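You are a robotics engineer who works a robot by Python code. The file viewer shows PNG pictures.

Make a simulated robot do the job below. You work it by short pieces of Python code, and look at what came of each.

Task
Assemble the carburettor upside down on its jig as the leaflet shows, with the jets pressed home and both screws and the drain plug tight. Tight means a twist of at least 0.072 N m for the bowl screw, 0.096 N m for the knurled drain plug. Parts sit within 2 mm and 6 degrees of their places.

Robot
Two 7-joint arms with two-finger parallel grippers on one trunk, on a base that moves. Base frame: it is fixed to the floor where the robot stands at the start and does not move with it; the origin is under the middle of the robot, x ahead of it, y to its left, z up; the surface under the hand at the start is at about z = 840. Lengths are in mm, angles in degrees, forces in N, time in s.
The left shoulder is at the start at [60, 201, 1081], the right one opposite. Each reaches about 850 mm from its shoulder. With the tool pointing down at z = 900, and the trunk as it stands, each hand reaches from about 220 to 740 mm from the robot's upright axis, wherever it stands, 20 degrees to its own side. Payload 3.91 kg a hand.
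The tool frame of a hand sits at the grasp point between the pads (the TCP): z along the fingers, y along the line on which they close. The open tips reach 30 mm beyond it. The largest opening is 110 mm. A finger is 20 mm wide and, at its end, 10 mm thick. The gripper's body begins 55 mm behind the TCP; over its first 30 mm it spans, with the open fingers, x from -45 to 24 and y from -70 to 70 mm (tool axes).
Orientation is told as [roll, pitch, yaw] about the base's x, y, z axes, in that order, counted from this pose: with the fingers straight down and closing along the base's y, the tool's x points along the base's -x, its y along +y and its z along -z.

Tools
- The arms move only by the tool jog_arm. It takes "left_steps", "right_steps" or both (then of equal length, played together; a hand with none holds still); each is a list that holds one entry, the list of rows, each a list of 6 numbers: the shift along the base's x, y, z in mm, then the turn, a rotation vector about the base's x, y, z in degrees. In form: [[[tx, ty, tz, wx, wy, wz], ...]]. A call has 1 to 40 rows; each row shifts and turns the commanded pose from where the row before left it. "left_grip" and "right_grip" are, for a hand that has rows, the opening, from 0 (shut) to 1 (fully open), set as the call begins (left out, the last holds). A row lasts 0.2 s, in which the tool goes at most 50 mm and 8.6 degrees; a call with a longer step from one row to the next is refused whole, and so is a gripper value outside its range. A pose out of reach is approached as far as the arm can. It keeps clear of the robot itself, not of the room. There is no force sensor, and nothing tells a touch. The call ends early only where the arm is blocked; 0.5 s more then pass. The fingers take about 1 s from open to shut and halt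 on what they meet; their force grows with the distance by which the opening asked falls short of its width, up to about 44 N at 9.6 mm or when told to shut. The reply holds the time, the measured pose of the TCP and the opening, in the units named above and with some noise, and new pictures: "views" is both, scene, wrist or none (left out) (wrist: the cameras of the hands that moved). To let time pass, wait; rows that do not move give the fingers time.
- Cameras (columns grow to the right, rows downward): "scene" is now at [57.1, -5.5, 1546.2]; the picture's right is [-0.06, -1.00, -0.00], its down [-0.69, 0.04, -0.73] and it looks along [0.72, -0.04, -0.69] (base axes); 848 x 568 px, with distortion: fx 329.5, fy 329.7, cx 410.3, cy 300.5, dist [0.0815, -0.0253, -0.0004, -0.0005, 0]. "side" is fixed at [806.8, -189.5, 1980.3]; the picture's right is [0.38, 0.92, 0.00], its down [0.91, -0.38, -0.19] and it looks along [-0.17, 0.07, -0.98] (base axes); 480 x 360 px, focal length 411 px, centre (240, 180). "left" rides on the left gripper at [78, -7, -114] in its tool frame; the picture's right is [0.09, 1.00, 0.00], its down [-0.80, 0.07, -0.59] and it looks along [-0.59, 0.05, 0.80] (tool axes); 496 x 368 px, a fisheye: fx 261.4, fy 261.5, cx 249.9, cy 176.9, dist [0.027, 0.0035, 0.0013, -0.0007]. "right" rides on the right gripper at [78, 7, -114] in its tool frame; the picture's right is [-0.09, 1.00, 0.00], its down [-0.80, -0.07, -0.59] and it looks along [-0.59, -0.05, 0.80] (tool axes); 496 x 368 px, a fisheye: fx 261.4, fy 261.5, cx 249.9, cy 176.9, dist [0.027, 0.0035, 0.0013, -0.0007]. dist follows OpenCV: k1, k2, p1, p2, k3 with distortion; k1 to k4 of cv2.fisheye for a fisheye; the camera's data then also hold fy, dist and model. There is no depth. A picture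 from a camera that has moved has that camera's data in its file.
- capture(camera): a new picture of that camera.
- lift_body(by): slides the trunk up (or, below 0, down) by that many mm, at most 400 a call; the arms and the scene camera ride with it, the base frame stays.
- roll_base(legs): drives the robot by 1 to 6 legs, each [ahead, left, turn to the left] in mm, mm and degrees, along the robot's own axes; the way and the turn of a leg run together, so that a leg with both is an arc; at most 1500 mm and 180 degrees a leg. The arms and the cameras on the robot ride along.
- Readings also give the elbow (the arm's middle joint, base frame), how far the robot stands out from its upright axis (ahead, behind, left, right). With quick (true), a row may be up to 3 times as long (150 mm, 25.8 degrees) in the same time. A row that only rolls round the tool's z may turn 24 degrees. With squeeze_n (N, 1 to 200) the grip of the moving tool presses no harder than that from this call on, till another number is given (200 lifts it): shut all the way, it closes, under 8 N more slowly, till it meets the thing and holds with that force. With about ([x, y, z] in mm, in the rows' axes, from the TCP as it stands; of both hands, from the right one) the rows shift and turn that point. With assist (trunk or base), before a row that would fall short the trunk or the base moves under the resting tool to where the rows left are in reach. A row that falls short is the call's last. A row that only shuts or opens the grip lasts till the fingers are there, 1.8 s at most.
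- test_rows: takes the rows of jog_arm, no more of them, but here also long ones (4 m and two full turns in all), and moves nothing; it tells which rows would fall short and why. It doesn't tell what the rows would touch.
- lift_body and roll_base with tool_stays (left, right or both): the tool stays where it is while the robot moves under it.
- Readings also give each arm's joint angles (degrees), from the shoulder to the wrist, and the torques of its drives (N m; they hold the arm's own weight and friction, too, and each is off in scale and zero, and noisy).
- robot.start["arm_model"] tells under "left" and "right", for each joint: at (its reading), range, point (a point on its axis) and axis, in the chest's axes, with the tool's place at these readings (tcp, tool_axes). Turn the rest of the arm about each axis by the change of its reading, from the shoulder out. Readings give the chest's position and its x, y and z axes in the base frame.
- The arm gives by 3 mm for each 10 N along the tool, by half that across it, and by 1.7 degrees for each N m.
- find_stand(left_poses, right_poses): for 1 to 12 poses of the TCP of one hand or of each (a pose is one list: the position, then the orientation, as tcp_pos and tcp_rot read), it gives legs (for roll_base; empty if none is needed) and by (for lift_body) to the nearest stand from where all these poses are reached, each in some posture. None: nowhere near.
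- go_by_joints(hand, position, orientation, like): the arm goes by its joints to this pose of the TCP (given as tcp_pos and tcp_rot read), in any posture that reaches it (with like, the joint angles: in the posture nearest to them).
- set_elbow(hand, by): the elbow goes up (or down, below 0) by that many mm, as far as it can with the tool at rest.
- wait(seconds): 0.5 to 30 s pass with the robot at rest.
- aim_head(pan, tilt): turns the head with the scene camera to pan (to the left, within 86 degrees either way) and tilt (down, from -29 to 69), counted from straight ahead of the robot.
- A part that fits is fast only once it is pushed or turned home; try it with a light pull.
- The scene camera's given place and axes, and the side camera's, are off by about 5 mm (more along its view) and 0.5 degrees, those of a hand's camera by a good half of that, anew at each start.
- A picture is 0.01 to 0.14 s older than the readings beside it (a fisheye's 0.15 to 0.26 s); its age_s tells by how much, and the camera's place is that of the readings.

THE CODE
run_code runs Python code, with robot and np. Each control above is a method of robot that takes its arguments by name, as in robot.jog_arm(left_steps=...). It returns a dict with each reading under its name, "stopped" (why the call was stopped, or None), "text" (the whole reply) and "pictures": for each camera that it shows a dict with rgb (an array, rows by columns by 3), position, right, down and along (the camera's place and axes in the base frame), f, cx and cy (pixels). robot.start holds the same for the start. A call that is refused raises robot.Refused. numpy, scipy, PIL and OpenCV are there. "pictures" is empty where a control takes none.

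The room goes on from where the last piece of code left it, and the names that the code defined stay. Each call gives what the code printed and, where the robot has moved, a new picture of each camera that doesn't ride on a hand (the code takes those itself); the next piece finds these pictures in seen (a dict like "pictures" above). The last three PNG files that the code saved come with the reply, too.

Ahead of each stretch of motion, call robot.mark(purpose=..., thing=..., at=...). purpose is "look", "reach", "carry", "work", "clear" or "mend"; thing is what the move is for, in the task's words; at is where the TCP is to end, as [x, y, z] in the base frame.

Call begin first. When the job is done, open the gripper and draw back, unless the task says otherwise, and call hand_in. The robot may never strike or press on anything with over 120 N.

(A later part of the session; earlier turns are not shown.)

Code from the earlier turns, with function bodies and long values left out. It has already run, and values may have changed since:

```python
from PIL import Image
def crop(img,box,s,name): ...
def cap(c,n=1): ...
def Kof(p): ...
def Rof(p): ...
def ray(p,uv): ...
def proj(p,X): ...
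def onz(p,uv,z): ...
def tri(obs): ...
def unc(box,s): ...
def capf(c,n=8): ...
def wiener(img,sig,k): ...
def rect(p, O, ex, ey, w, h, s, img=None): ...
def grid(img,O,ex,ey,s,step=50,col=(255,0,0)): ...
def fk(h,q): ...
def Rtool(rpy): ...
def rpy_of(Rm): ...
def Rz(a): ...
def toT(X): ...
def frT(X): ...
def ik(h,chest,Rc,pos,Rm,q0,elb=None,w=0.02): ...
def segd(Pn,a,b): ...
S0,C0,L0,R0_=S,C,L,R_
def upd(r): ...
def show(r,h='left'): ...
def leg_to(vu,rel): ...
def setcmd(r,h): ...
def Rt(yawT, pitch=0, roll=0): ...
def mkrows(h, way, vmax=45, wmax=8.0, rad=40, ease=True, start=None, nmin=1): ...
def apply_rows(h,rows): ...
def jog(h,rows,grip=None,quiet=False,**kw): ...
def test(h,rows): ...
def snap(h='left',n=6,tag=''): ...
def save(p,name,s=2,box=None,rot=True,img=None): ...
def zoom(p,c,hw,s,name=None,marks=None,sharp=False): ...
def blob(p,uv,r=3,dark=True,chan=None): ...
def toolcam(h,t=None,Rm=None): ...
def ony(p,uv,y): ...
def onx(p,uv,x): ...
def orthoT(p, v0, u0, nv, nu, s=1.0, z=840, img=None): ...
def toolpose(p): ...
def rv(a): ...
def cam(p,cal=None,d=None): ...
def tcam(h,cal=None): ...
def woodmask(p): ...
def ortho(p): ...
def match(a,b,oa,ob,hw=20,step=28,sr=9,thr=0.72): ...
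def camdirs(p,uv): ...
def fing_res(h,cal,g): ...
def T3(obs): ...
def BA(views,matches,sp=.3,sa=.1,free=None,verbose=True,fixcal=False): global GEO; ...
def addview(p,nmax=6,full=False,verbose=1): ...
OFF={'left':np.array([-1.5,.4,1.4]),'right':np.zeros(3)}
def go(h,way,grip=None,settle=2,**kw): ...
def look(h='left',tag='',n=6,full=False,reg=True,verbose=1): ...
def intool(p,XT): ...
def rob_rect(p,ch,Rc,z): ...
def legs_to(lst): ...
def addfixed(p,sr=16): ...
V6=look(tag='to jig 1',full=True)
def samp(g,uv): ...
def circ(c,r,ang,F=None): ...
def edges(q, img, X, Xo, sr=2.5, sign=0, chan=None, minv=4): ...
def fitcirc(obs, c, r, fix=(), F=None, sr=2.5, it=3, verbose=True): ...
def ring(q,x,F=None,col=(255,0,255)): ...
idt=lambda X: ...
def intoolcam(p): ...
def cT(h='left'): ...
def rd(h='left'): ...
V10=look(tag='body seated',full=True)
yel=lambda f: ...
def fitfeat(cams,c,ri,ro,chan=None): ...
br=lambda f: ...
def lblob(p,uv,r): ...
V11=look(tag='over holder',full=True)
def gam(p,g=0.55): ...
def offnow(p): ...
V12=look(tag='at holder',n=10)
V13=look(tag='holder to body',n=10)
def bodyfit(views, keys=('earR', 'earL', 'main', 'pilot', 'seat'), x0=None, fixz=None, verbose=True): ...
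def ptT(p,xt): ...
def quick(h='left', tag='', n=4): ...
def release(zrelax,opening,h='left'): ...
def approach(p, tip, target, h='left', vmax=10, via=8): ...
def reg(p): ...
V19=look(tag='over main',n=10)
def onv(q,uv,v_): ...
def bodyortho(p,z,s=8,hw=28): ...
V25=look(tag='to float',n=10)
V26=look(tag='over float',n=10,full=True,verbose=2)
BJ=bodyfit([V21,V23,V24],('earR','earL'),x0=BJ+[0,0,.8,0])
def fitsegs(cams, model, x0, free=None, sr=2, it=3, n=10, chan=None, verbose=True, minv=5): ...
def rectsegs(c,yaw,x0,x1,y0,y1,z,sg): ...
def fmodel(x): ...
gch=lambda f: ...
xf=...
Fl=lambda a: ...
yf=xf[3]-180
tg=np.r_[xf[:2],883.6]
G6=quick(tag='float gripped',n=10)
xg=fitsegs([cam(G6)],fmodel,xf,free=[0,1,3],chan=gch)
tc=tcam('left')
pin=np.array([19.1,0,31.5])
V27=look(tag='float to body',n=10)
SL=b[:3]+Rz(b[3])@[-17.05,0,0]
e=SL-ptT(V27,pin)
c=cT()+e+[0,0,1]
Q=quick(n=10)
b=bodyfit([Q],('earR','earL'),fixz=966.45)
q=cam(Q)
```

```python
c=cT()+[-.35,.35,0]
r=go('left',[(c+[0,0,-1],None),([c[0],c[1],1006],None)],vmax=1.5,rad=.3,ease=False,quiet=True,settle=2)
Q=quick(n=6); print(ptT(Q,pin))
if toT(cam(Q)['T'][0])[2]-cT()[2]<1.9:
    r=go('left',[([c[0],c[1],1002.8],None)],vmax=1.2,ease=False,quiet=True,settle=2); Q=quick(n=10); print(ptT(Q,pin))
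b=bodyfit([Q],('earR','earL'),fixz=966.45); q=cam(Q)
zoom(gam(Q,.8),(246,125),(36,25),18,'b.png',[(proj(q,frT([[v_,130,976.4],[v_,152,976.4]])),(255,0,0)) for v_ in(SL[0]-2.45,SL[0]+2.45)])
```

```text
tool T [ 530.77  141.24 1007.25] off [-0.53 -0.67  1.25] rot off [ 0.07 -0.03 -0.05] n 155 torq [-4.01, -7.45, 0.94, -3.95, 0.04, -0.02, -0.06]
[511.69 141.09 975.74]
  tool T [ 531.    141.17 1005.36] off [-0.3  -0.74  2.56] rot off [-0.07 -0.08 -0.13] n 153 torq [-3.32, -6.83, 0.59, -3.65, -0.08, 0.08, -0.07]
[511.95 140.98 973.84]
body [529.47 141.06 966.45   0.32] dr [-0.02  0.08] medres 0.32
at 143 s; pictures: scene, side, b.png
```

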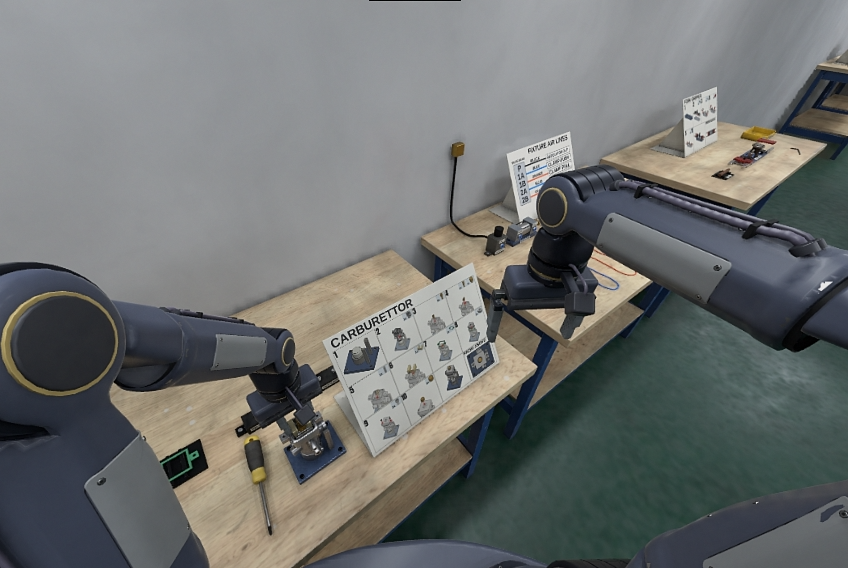

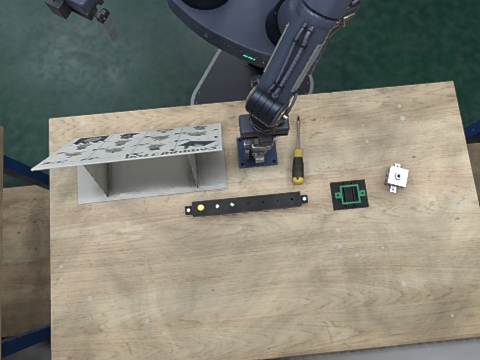

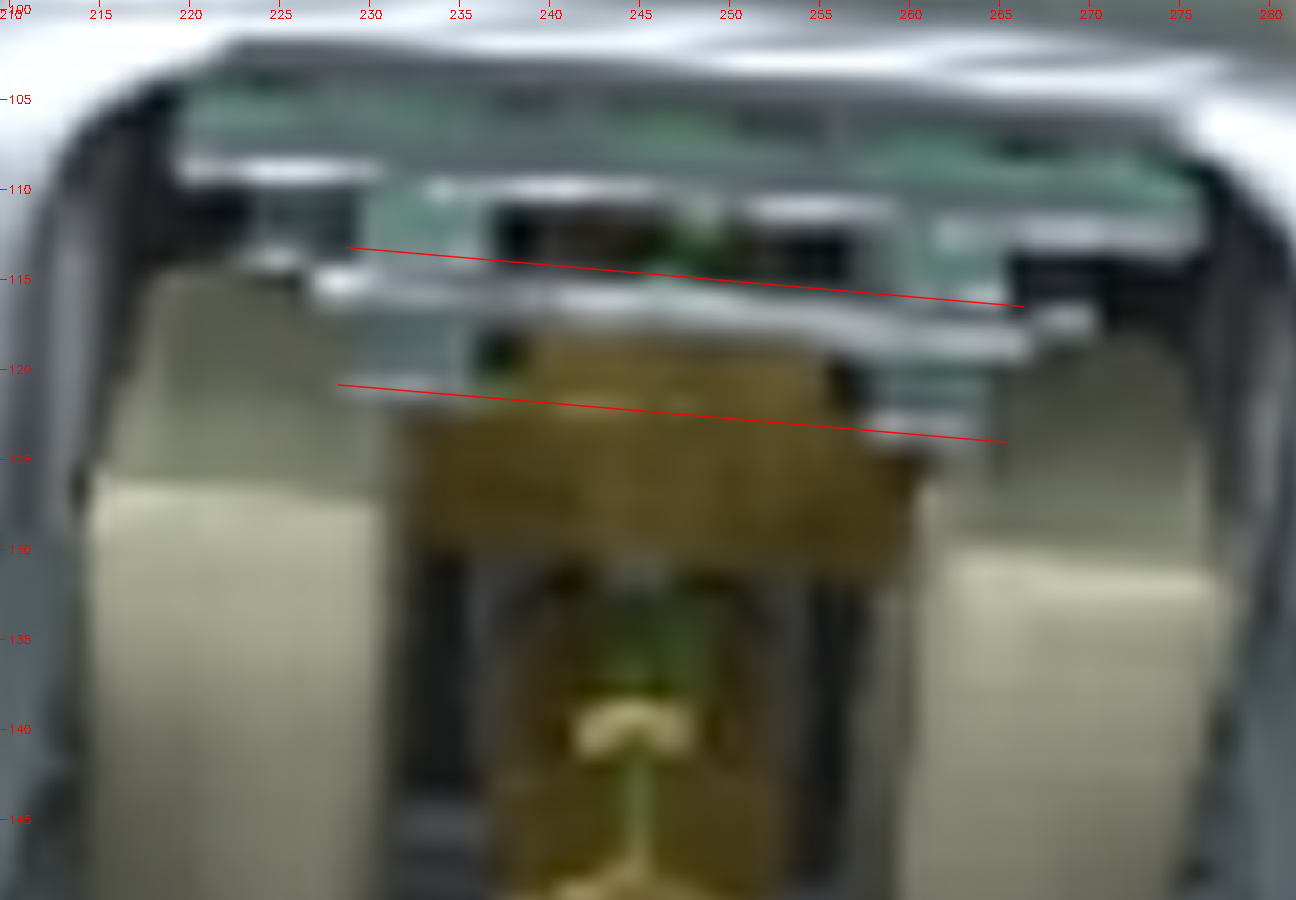

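```python
c=cT(); go('left',[([c[0],c[1],1004.2],None)],settle=0,quiet=True)
robot.mark(purpose='clear',thing='float',at=frT([556,145,1040]).tolist())
jog('left',np.zeros((1,6)),grip=48,quiet=True)
r=go('left',[([c[0],c[1],1030],None),([556,145,1040],None)],vmax=20,rad=10,quiet=True,settle=3,grip=96)
V28=look(tag='float in',n=10); BJ=bodyfit([V28],('earR','earL'),fixz=966.45)
xs=fitsegs([cam(V28)],fmodel,np.r_[531,141,980.8,0.4,xf[4:]],free=[0,1,2,3],chan=gch)
zoom(gam(V28,.8),(243,85),(60,45),10,'a.png')
G0=frT([680,348,850]); ims=[zoom(gam(p,.7),proj(cam(p),G0)[0],(hw,hw),520/(2*hw))[:500,:500] for p,hw in((V11,52),(V12,52),(V6,37),(V28,37),(V25,52),(S0,26))]
Image.fromarray(np.vstack([np.hstack(ims[:3]),np.hstack(ims[3:])])).save('b.png')
```

```text
matches [60, 60, 66, 65, 59, 63, 75]
  view float in dT [0.9  0.2  0.32] [-0.04 -0.   -0.14] sd [0.07 0.06 0.06 0.01 0.02 0.01]
median res 0.35
tool T [ 556.41  144.78 1041.66] (read [ 555.51  144.59 1041.34] ) off [ 0.41 -0.22  1.66] rot off [ 0.07 -0.09 -0.08]
body [529.06 140.92 966.45   0.45] dr [0.09 0.24] medres 0.12
fit [531.17 140.98 981.81   0.27  14.52   9.14  18.02] n 79 medres 0.22
at 146 s; pictures: scene, side, a.png, b.png
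```

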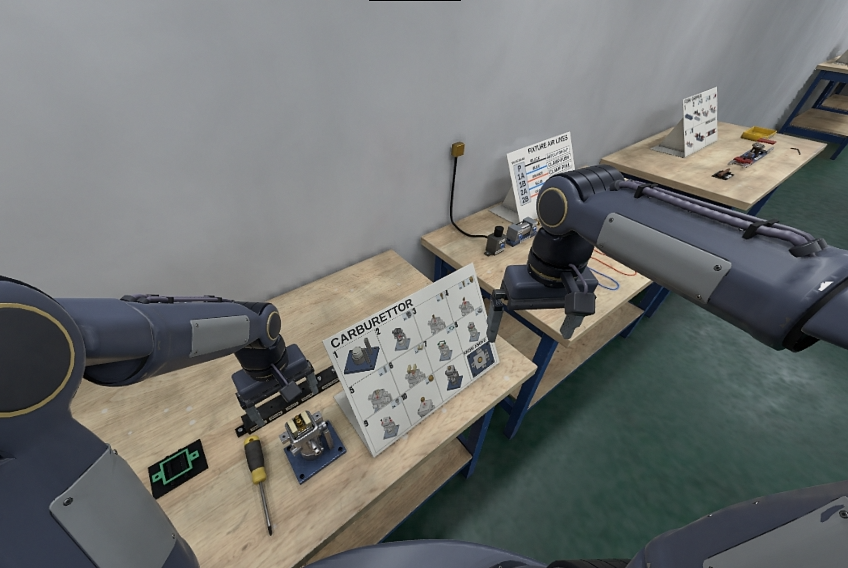

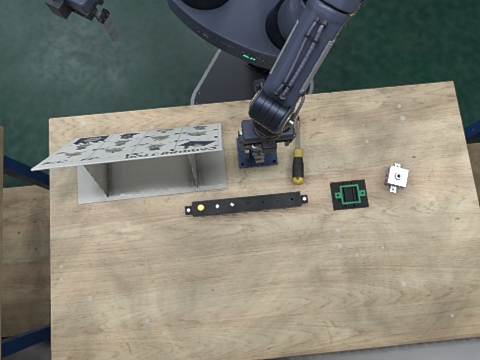

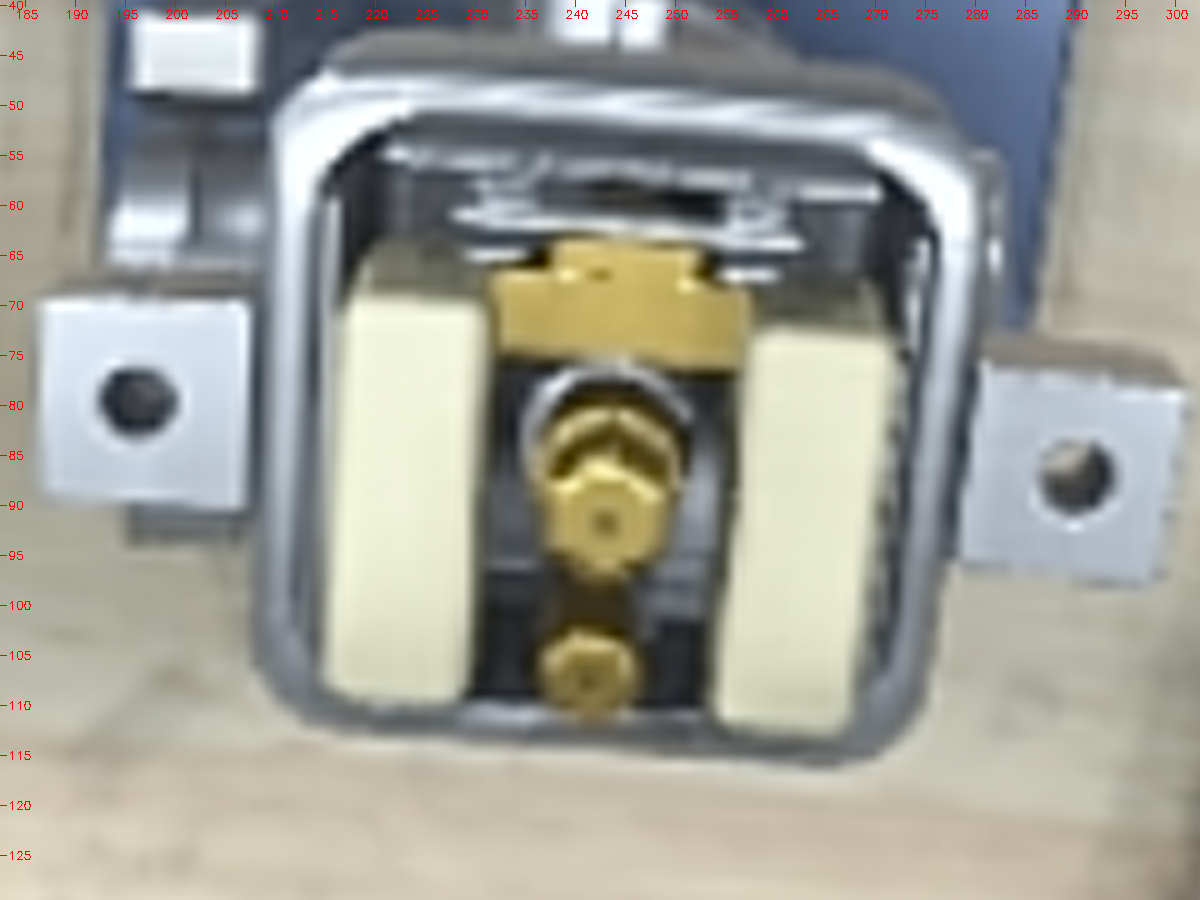

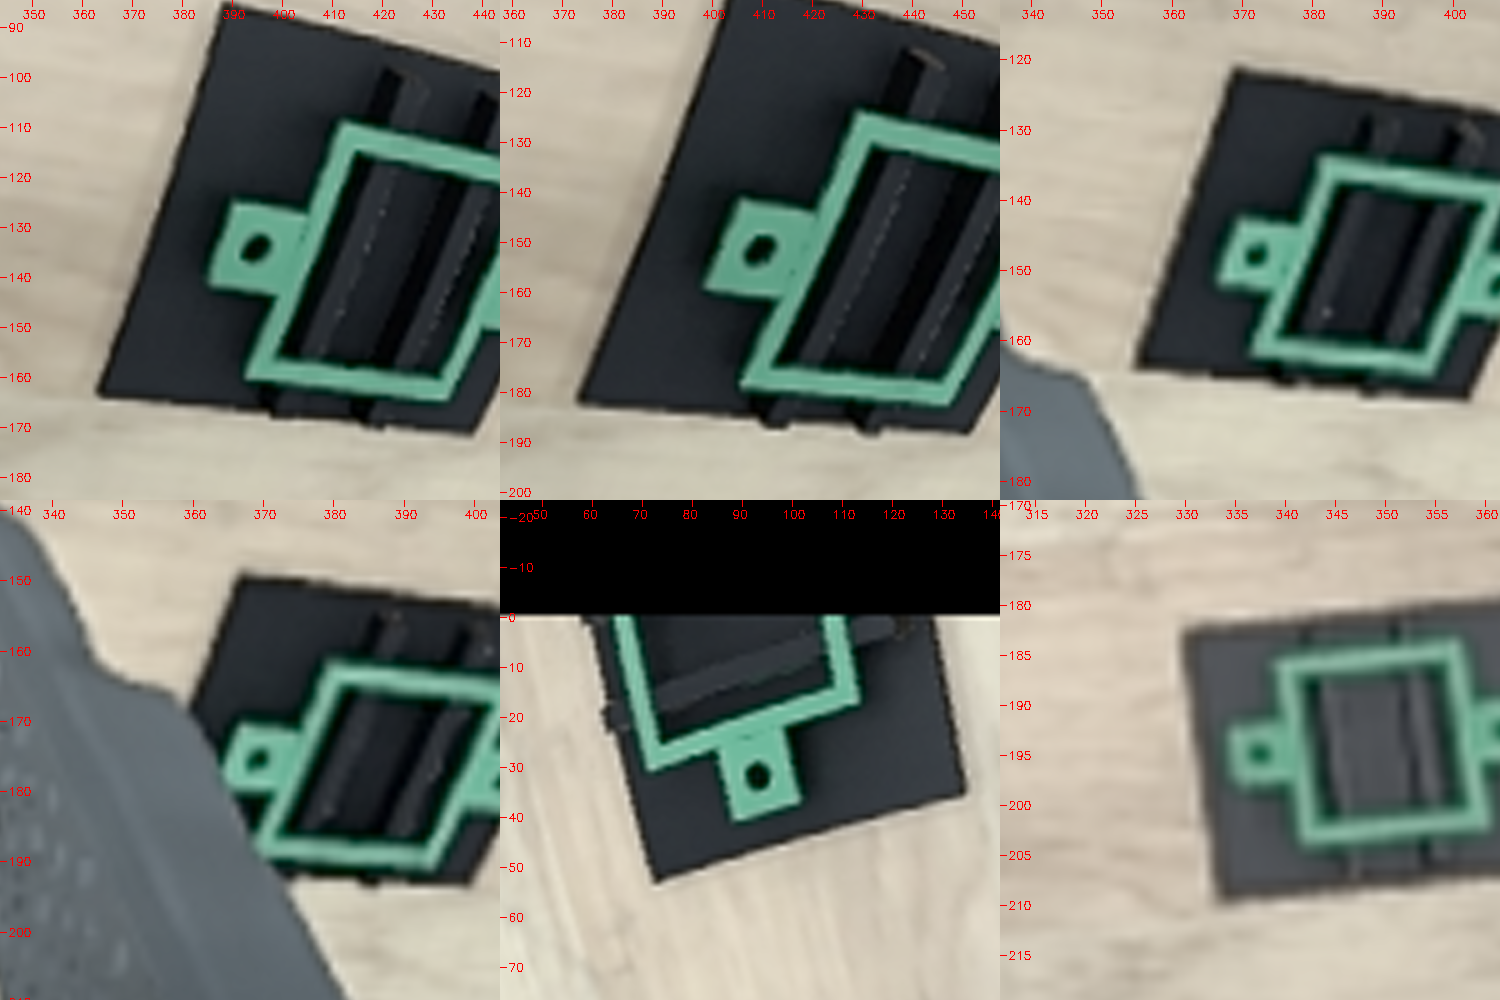

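```python
grn=lambda f:(f[...,1:2]-f[...,0:1])*2+f[...,1:2]*.3
def gmodel(x):
    # v,u,z,yaw, outer, inner, ear end, ear half width
    Rm=Rz(x[3]); P_=lambda a,b: np.r_[x[:3]]+Rm@[a,b,0]; o,i,e,w=x[4:8]; L_=[]
    for s in(1,-1):
        L_+=[(P_(s*o,-o),P_(s*o,o),Rm@[s,0,0],-1),(P_(s*i,-i),P_(s*i,i),Rm@[-s,0,0],-1),(P_(-i,s*i),P_(i,s*i),Rm@[0,-s,0],-1),
             (P_(w+1,s*o),P_(o,s*o),Rm@[0,s,0],-1),(P_(-w-1,s*o),P_(-o,s*o),Rm@[0,s,0],-1),(P_(-w,s*e),P_(w,s*e),Rm@[0,s,0],-1),
             (P_(w,s*(o+1)),P_(w,s*e),Rm@[1,0,0],-1),(P_(-w,s*(o+1)),P_(-w,s*e),Rm@[-1,0,0],-1)]
    return L_
h1_=T3([(V11,blob(V11,(395,134),3)),(V12,blob(V12,(409.5,151),3.5)),(V25,blob(V25,(93.3,32),4)),(V6,blob(V6,(372,147.8),2.2)),(S0,(337.6,194.7))]); print(h1_)
xg=np.r_[h1_[0]+[0,34.55,0],0,25.5,21.5,42,8]
xg=fitsegs([cam(p) for p in(V11,V12,V6,V10,V13,V19,S0)],gmodel,xg,chan=grn,sr=3,it=4,n=6)
print('plate',T3([(V11,(362.7,163.7)),(V12,(373,182.5)),(V25,(134.5,35.8)),(V6,(355,164))]))
robot.mark(purpose='reach',thing='gasket',at=frT(xg[:3]+[0,0,29]).tolist())
OFF['left']=np.array([-.2,-.3,1.2])
r=go('left',[([620,260,1030],None),(xg[:3]+[0,0,110],None),(xg[:3]+[0,0,52]-OFF['left'],Rt(xg[3]))],vmax=42,rad=60,settle=3)
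V29=look(tag='over gasket',n=10)
xg=fitsegs([cam(p) for p in(V11,V12,V6,V29,V29)],gmodel,xg,chan=grn,it=3,n=6)
x1=fitsegs([cam(V29)],gmodel,xg,free=[0,1,3,4,5,6,7],chan=grn,it=3,n=6)
zoom(gam(V29,.7),(246,125),(80,50),9,'a.png')
```

```text
(array([677.64, 345.9 , 850.28]), array([ 0.22, -0.  ,  0.23,  0.08, -0.28, -0.17,  0.12, -0.19, -0.25,  0.27]))
fit [677.76 380.38 849.97   0.14  26.44  21.21  42.36   8.3 ] n 672 medres 0.19
plate (array([717.22, 330.76, 840.21]), array([ 0.5 ,  0.02,  0.19, -0.12, -0.21, -0.24, -0.58,  0.09]))
left t 149.0 T [679.24 380.53 901.1 ] meas-cmd [ 1.29 -0.16  0.33] [-0.    0.2  -0.14] w 95.7 q [20.2, 37.9, -29.1, 99.5, 4.8, 32.6, -12.2] elb [ 515.  344. 1371.]
matches [7, 4, 3, 10, 5, 28]
  view over gasket dT [ 0.19  0.3  -0.82] [-0.    0.06 -0.02] sd [0.08 0.08 0.12 0.02 0.06 0.02]
median res 0.78
tool T [678.27 379.96 900.89] (read [678.08 379.65 901.71] ) off [ 0.32 -0.72  0.13] rot off [-0.04  0.27 -0.16]
fit [677.97 380.64 849.69   0.13  26.27  21.42  42.28   8.24] n 480 medres 0.18
fit [678.03 380.65 849.69   0.11  26.22  21.48  42.27   8.21] n 96 medres 0.13
at 149 s; pictures: scene, side, a.png
```

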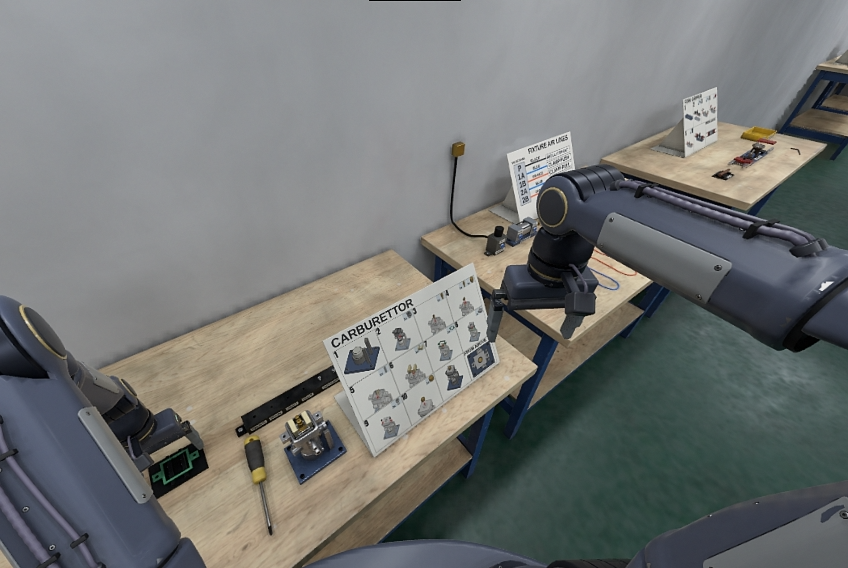

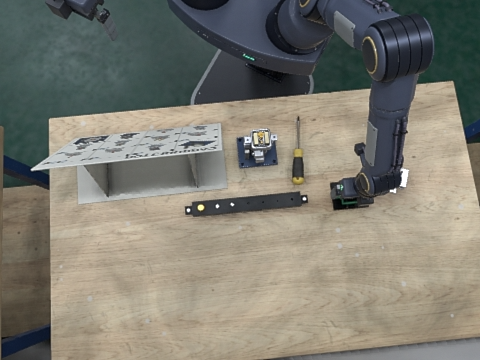

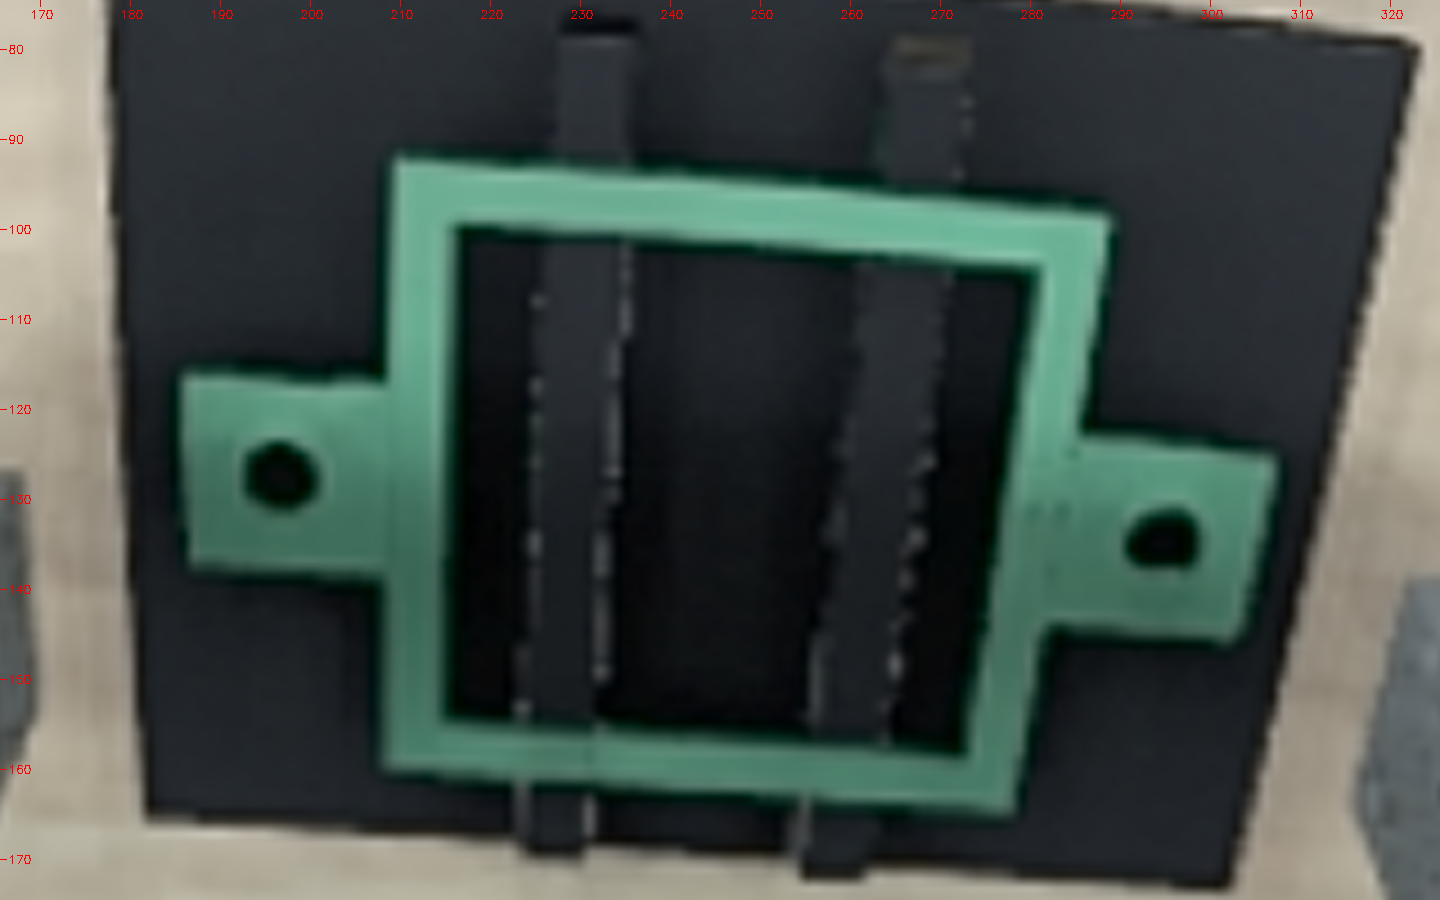

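```python
offnow(V29); OFF['left']=np.array([.2,-.5,.7])
tg=np.array([xg[0]+.1,xg[1],878.0])
r=go('left',[(tg+[0,0,12]-OFF['left'],Rt(xg[3]+.15)),(tg-OFF['left'],None)],vmax=10,rad=3,quiet=True,settle=3,grip=92)
Q=quick(n=6); print(intool(Q,xg[:3]))
r=jog('left',np.zeros((1,6)),grip=0,squeeze_n=10)
r=jog('left',np.zeros((1,6)),quiet=True)
G7=quick(tag='gasket gripped',n=8); x1=fitsegs([cam(G7)],gmodel,xg,free=[0,1,3],chan=grn,it=3,n=6); gk=intool(G7,x1[:3]); print(gk)
robot.mark(purpose='carry',thing='gasket',at=frT([529,141,996]).tolist())
r=go('left',[(cT()+[0,0,40],None)],vmax=15,settle=2,quiet=True)
Q=snap(n=8); tq=intoolcam(Q); tq['world']=False
def gmodel_tool(x):
    # gasket in the tool frame: x,y,z,yaw,pitch
    Rm=rv([0,0,x[3]])@rv([0,x[4],0]); return [(x[:3]+Rm@a,x[:3]+Rm@b,Rm@o,s) for a,b,o,s in gmodel(np.r_[0,0,0,0,xg[4:]]) if abs(a[1])<42 or abs(b[1])<42]
gt=fitsegs([tq],gmodel_tool,np.r_[gk,0,0],chan=grn,it=3,n=6)
zoom(gam(Q,.7),(246,145),(85,50),8,'a.png')
```

```text
tool T [677.83 381.21 877.83] off [-0.03  0.07  0.53] rot off [-0.33 -0.12 -0.29] n 37 torq [-4.57, -13.91, -0.02, -3.05, 0.02, 0.02, -0.07]
[-0.07 -0.4  28.15]
left t 151.5 T [677.91 380.43 877.2 ] meas-cmd [ 0.04 -0.71 -0.1 ] [ 0.2  -0.3  -0.28] w 83.4 q [22.4, 40.9, -27.6, 99.4, 5.8, 29.0, -13.3] elb [ 525.  346. 1354.]
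  tool T [677.12 381.15 877.46] off [-0.75  0.01  0.16] rot off [ 0.12 -0.24 -0.3 ] n 32 torq [-4.58, -13.41, 0.2, -3.05, 0.05, 0.07, -0.08]
fit [677.87 381.29 849.69  -0.09  26.27  21.42  42.28   8.24] n 94 medres 0.20
[-0.64  0.09 27.78]
fit [-0.59 -0.12 28.57  0.33  1.77] n 71 medres 0.25
at 153 s; pictures: scene, side, a.png
```

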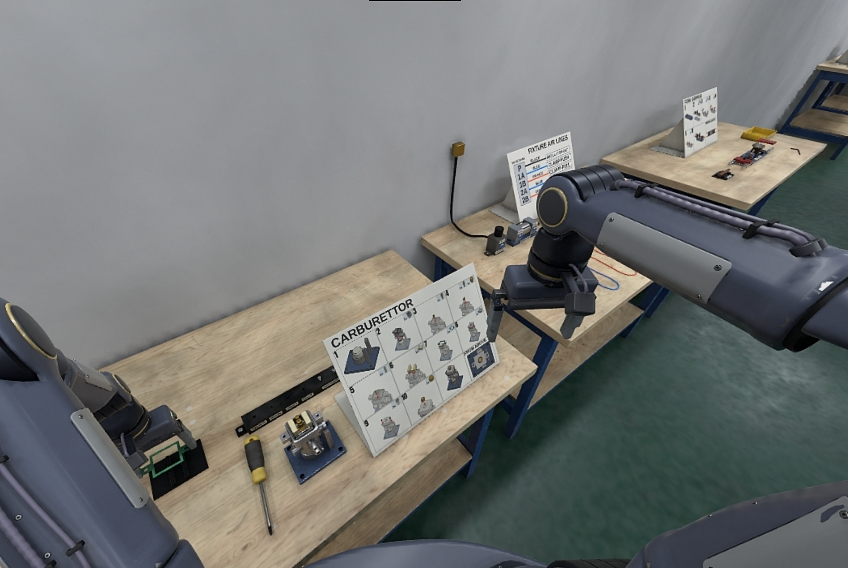

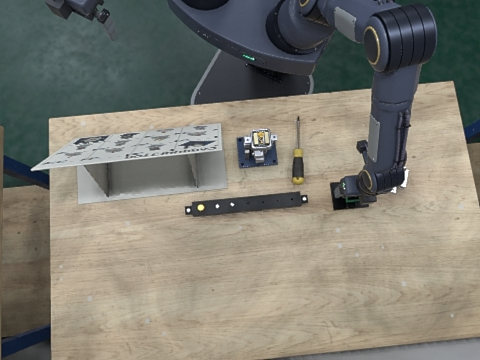

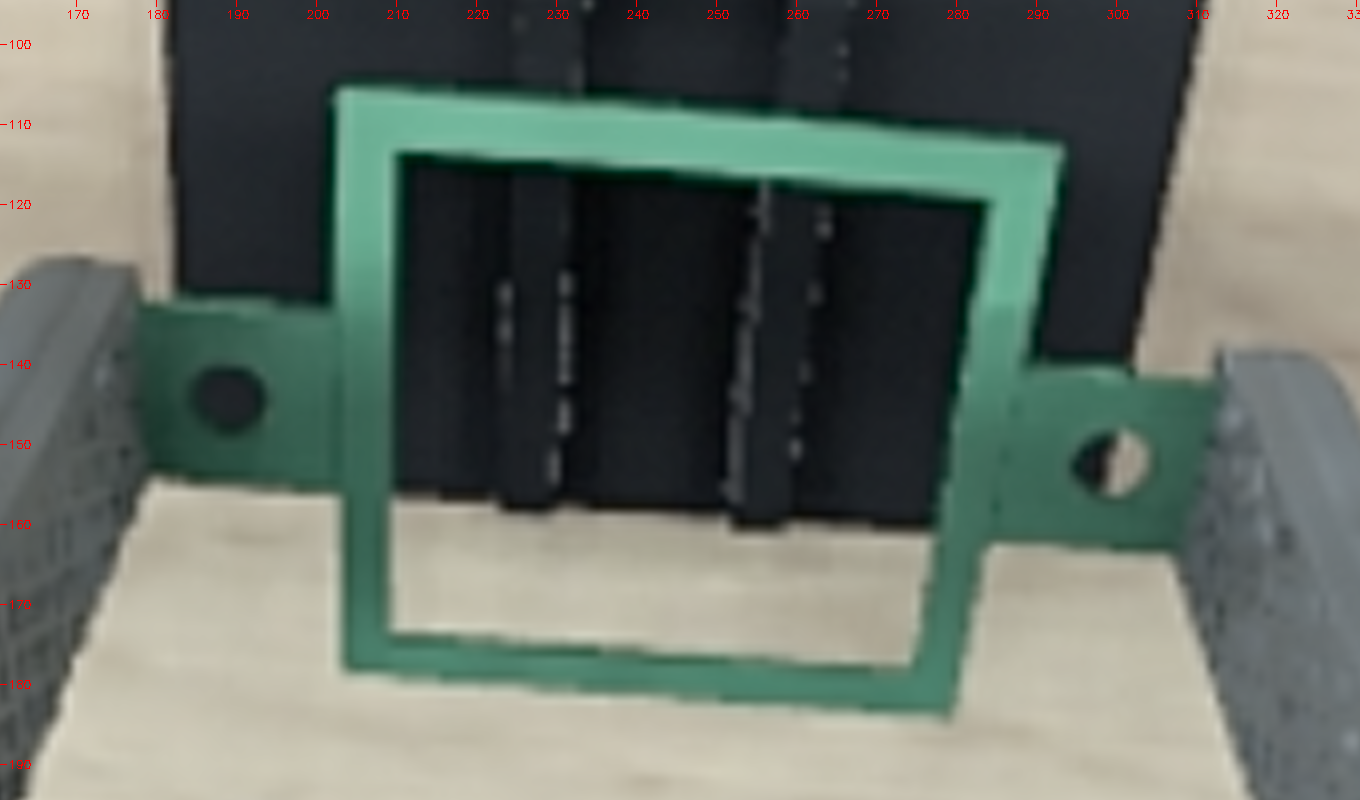

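```python
gk=np.array([-.5,0,28.1]); OFF['left']=np.array([-.3,-.6,1.3])
tg=np.array([BJ[0]-.5+.15,BJ[1],1023.])
r=go('left',[(cT()+[-20,-20,100],None),([tg[0]+25,tg[1]+50,1045],Rt(.55)),(tg+[0,0,18]-OFF['left'],None),(tg-OFF['left'],None)],vmax=40,rad=50,settle=3)
Q=quick(n=10); b=bodyfit([Q],('earR','earL'),fixz=966.45) 
tq=intoolcam(Q); tq['world']=False; gt=fitsegs([tq],gmodel_tool,gt,chan=grn,it=3,n=6); print(ptT(Q,gk))
zoom(gam(Q,.8),(246,135),(80,50),8,'a.png',[ring(cam(Q),np.r_[BJ[:3]+Rz(BJ[3])@[0,s*34.55,0],2.7]) for s in(1,-1)])
```

```text
left t 156.2 T [ 529.61  139.79 1022.4 ] meas-cmd [ 0.6  -1.73  0.7 ] [ 0.   -0.1   0.05] w 83.4 q [-33.2, 23.4, -32.6, 119.5, -11.7, 41.8, 45.3] elb [ 377.  289. 1461.]
  tool T [ 528.39  140.26 1023.  ] off [-0.62 -1.26  1.3 ] rot off [ 0.03 -0.19  0.01] n 175 torq [-3.3, -6.94, 1.24, -4.22, 0.07, 0.0, -0.13]
body [529.43 141.01 966.45   0.54] dr [0.07 0.4 ] medres 0.18
fit [-0.78  0.05 28.48 -0.22 -0.73] n 70 medres 0.32
[528.98 140.28 994.9 ]
at 156 s; pictures: scene, side, a.png
```

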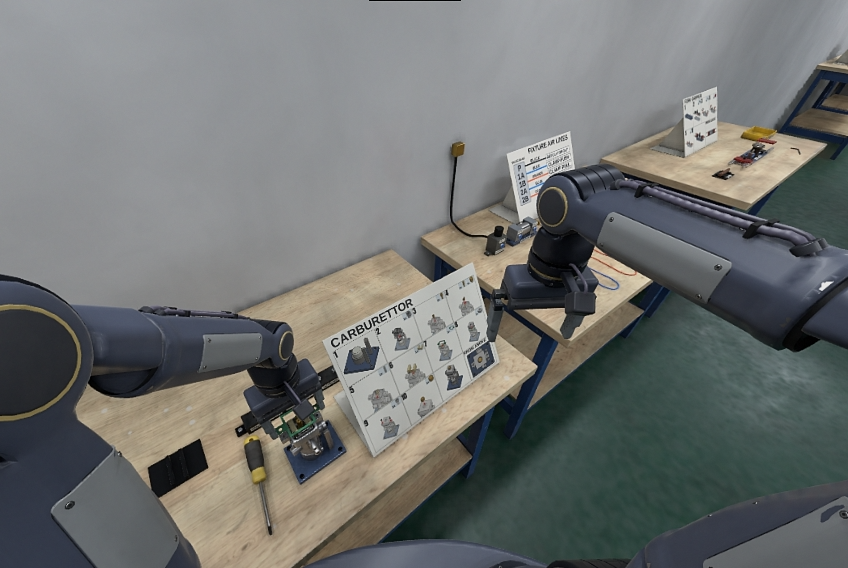

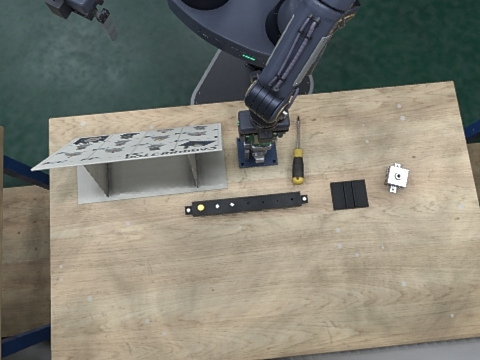

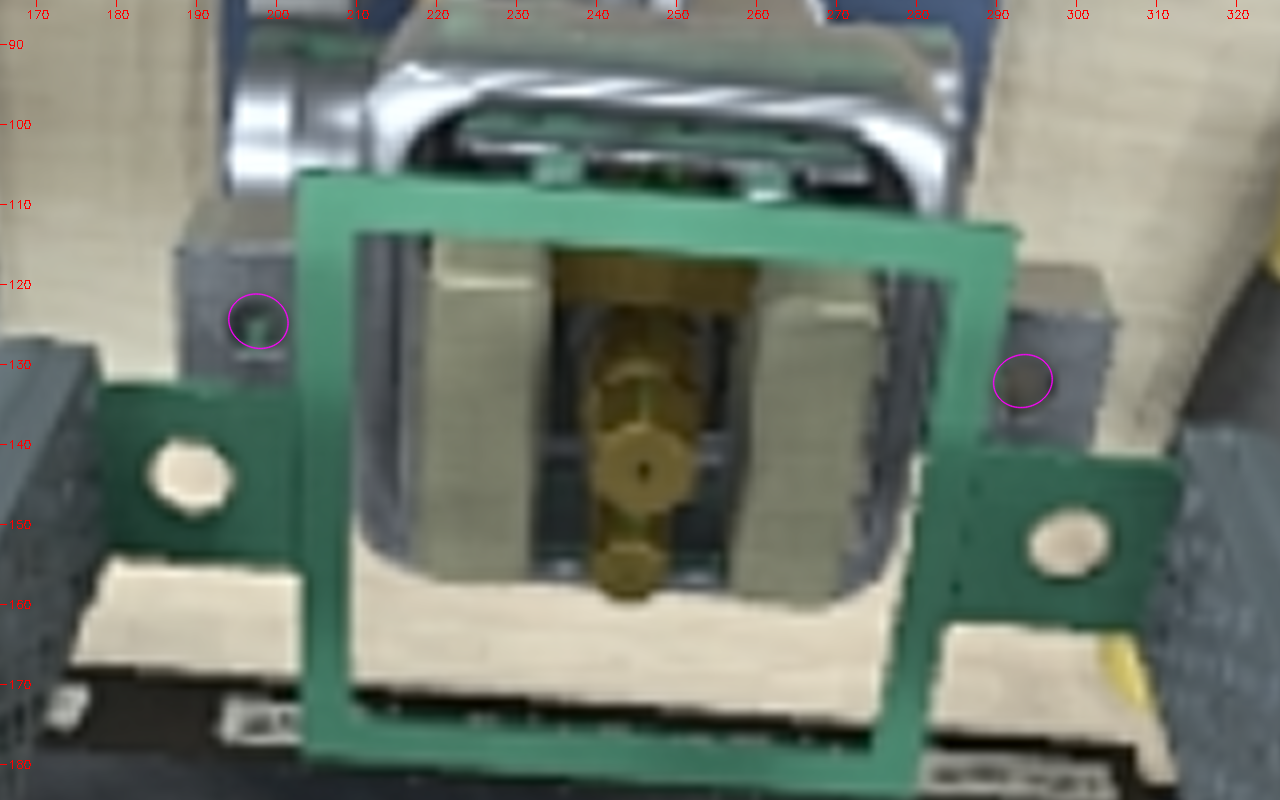

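```python
gk=np.array([-.65,0,28.3]); BC=np.array([529.3,141.0,966.45])
c=cT()+[.2,.55,0]
r=go('left',[(c+[0,0,-6],None),([c[0],c[1],1000.6],None)],vmax=5,rad=1,quiet=True,settle=3)
Q=quick(n=8); e=ptT(Q,gk)-BC; print(e)
c=cT()-[e[0]*.7,e[1]*.7,0]
r=go('left',[(c+[0,0,-.5],None),([c[0],c[1],995.5],None)],vmax=1.3,rad=.2,ease=False,quiet=True,settle=2)
Q=quick(n=10); print(ptT(Q,gk)-BC)
tq=intoolcam(Q); tq['world']=False; g2=fitsegs([tq],gmodel_tool,gt,chan=grn,it=3,n=6)
zoom(gam(Q,.8),(246,140),(80,50),8,'a.png',[ring(cam(Q),np.r_[BC+Rz(BJ[3])@[0,s*34.55,0],2.7]) for s in(1,-1)])
```

```text
tool T [ 529.04  141.7  1002.71] off [-0.17 -0.37  2.11] rot off [-0.03 -0.19 -0.02] n 145 torq [-3.85, -7.18, 1.06, -3.85, 0.03, 0.02, -0.1]
[0.48 0.69 7.96]
  tool T [ 528.47  140.75 1000.53] off [-0.4  -0.83  5.03] rot off [-0.03 -0.19 -0.03] n 142 torq [-2.92, -4.86, 1.16, -2.25, 0.18, -0.26, -0.07]
[-0.08 -0.26  5.78]
fit [-0.63 -0.25 27.8   0.31 -2.19] n 66 medres 0.41
at 160 s; pictures: scene, side, a.png
```

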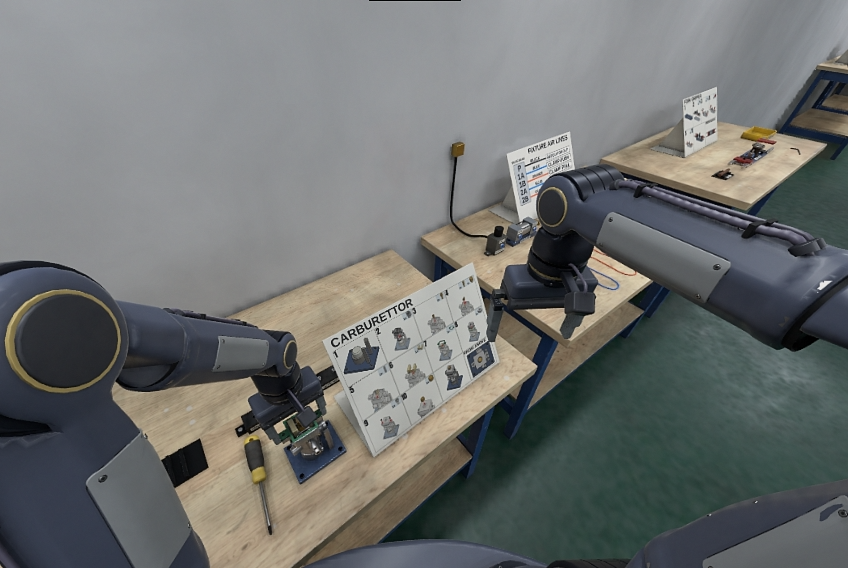

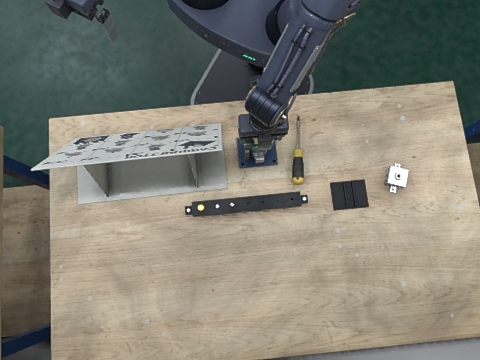

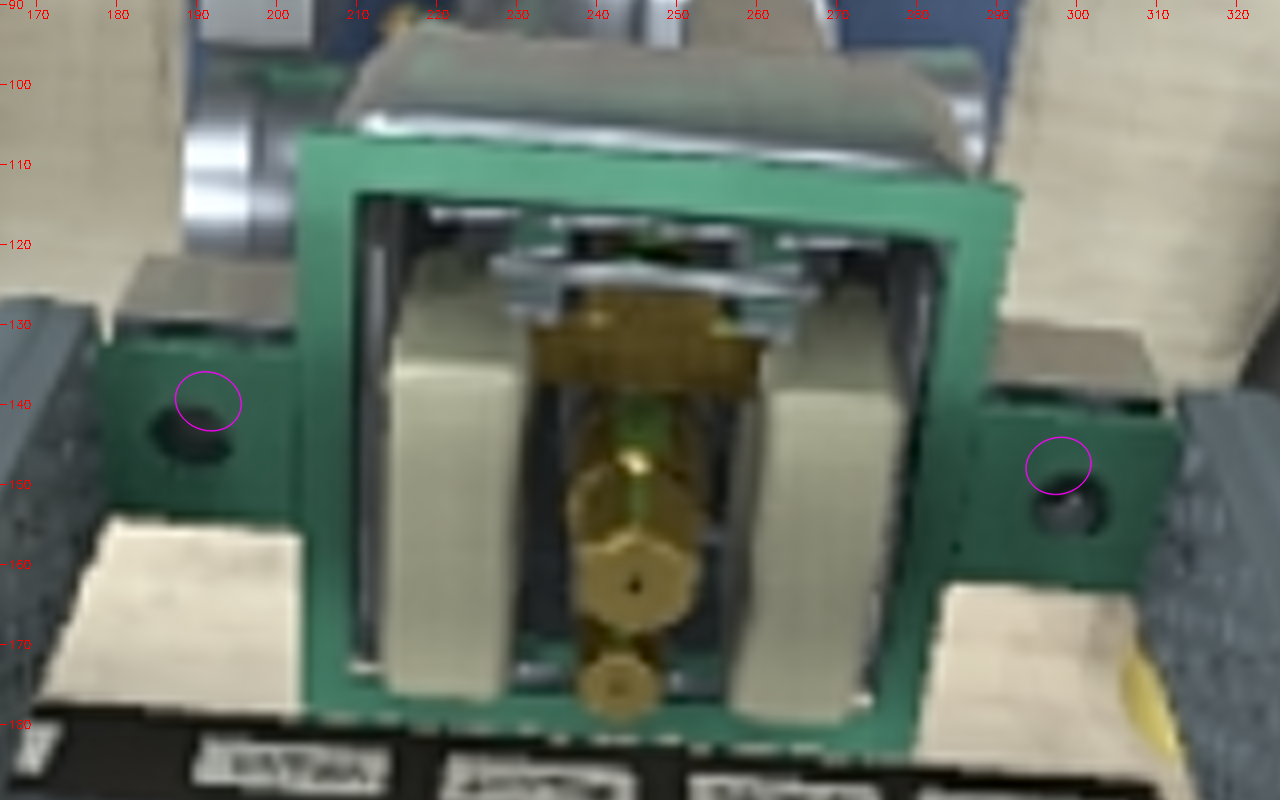

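```python
Qg=Q; q=cam(Q)
Image.fromarray(np.hstack([orthoT(cam(gam(Q,.8)),BC[0]+30,BC[1]+30,60,60,12,971.3),orthoT(cam(gam(V28,.8)),BC[0]+30,BC[1]+30,60,60,12,971.3)])).save('a.png')
print('near lip ends',T3([(V28,(221,54.7)),(Q,(219.2,115.8)),(V27,(225,90.2))]),T3([(V28,(270.3,58.8)),(Q,(276.5,120)),(V27,(272.3,93.9))]))
zoom(gam(Q,.7),(185,135),(20,16),20,'b.png'); zoom(gam(Q,.7),(305,143),(20,16),20,'c.png')
```

```text
near lip ends (array([508.36, 124.04, 974.16]), array([-0.05,  0.12, -0.45,  0.1 ,  0.41, -0.2 ])) (array([508.32, 157.73, 973.28]), array([ 0.32,  0.23,  0.3 ,  0.33, -0.53, -0.47]))
at 160 s; pictures: a.png, b.png, c.png
```

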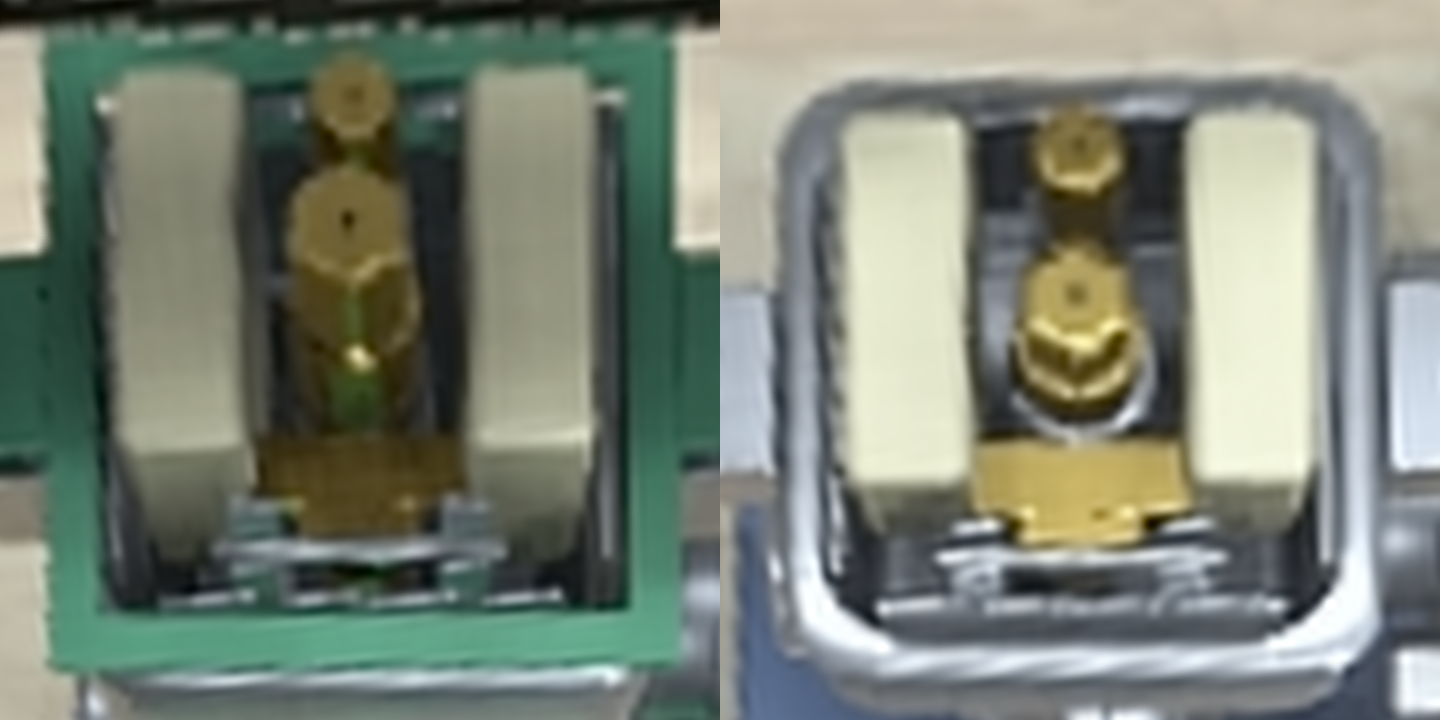

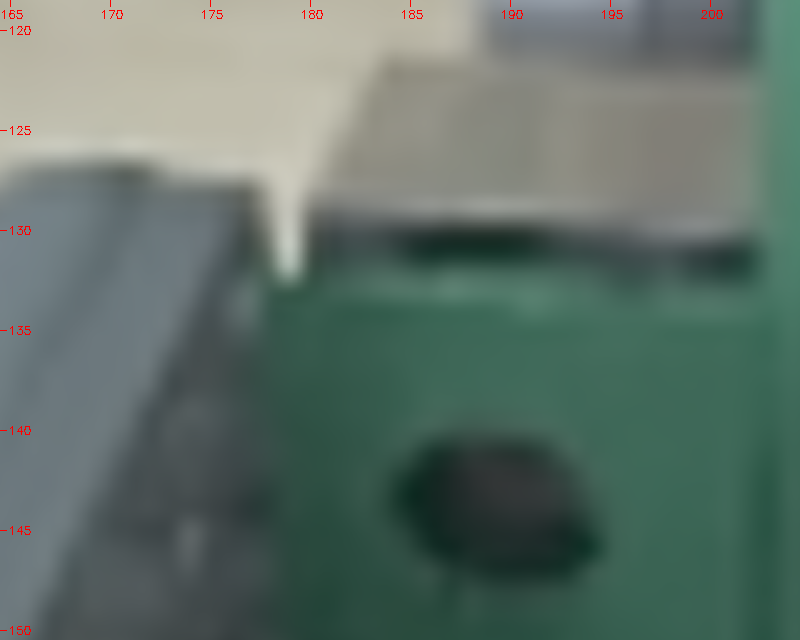

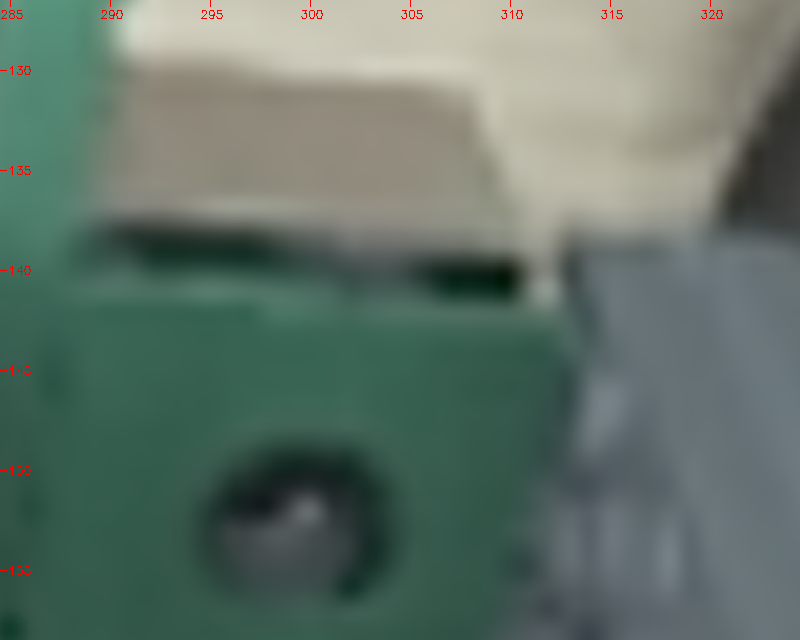

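```python
c=cT()+[.05,.45,0]
r=go('left',[([c[0],c[1]-.4,999.8],None),([c[0],c[1],999.8],None)],vmax=4,rad=.1,ease=False,quiet=True,settle=2)
Q=quick(n=6); print(ptT(Q,gk)-BC)
r=go('left',[([c[0],c[1],996],None)],vmax=1.3,ease=False,quiet=True,settle=2)
Q=quick(n=10); print(ptT(Q,gk)-BC)
zoom(gam(Q,.8),(246,140),(80,50),8,'a.png',[ring(cam(Q),np.r_[BC+Rz(BJ[3])@[0,s*34.55,0],2.7]) for s in(1,-1)])
Image.fromarray(orthoT(cam(gam(Q,.8)),BC[0]+30,BC[1]+30,60,60,12,971.3)).save('b.png')
```

```text
tool T [ 528.29  142.04 1000.96] off [-0.63  0.    1.16] rot off [-0.05 -0.15 -0.  ] n 146 torq [-4.22, -6.61, 1.01, -4.09, 0.05, 0.08, -0.04]
[-0.28  1.02  6.21]
  tool T [ 528.51  140.89 1000.12] off [-0.42 -1.14  4.12] rot off [-0.43 -0.18 -0.02] n 144 torq [-2.09, -5.97, 0.54, -2.51, -0.17, 0.12, -0.12]
[-0.05 -0.32  5.38]
at 162 s; pictures: scene, side, a.png, b.png
```

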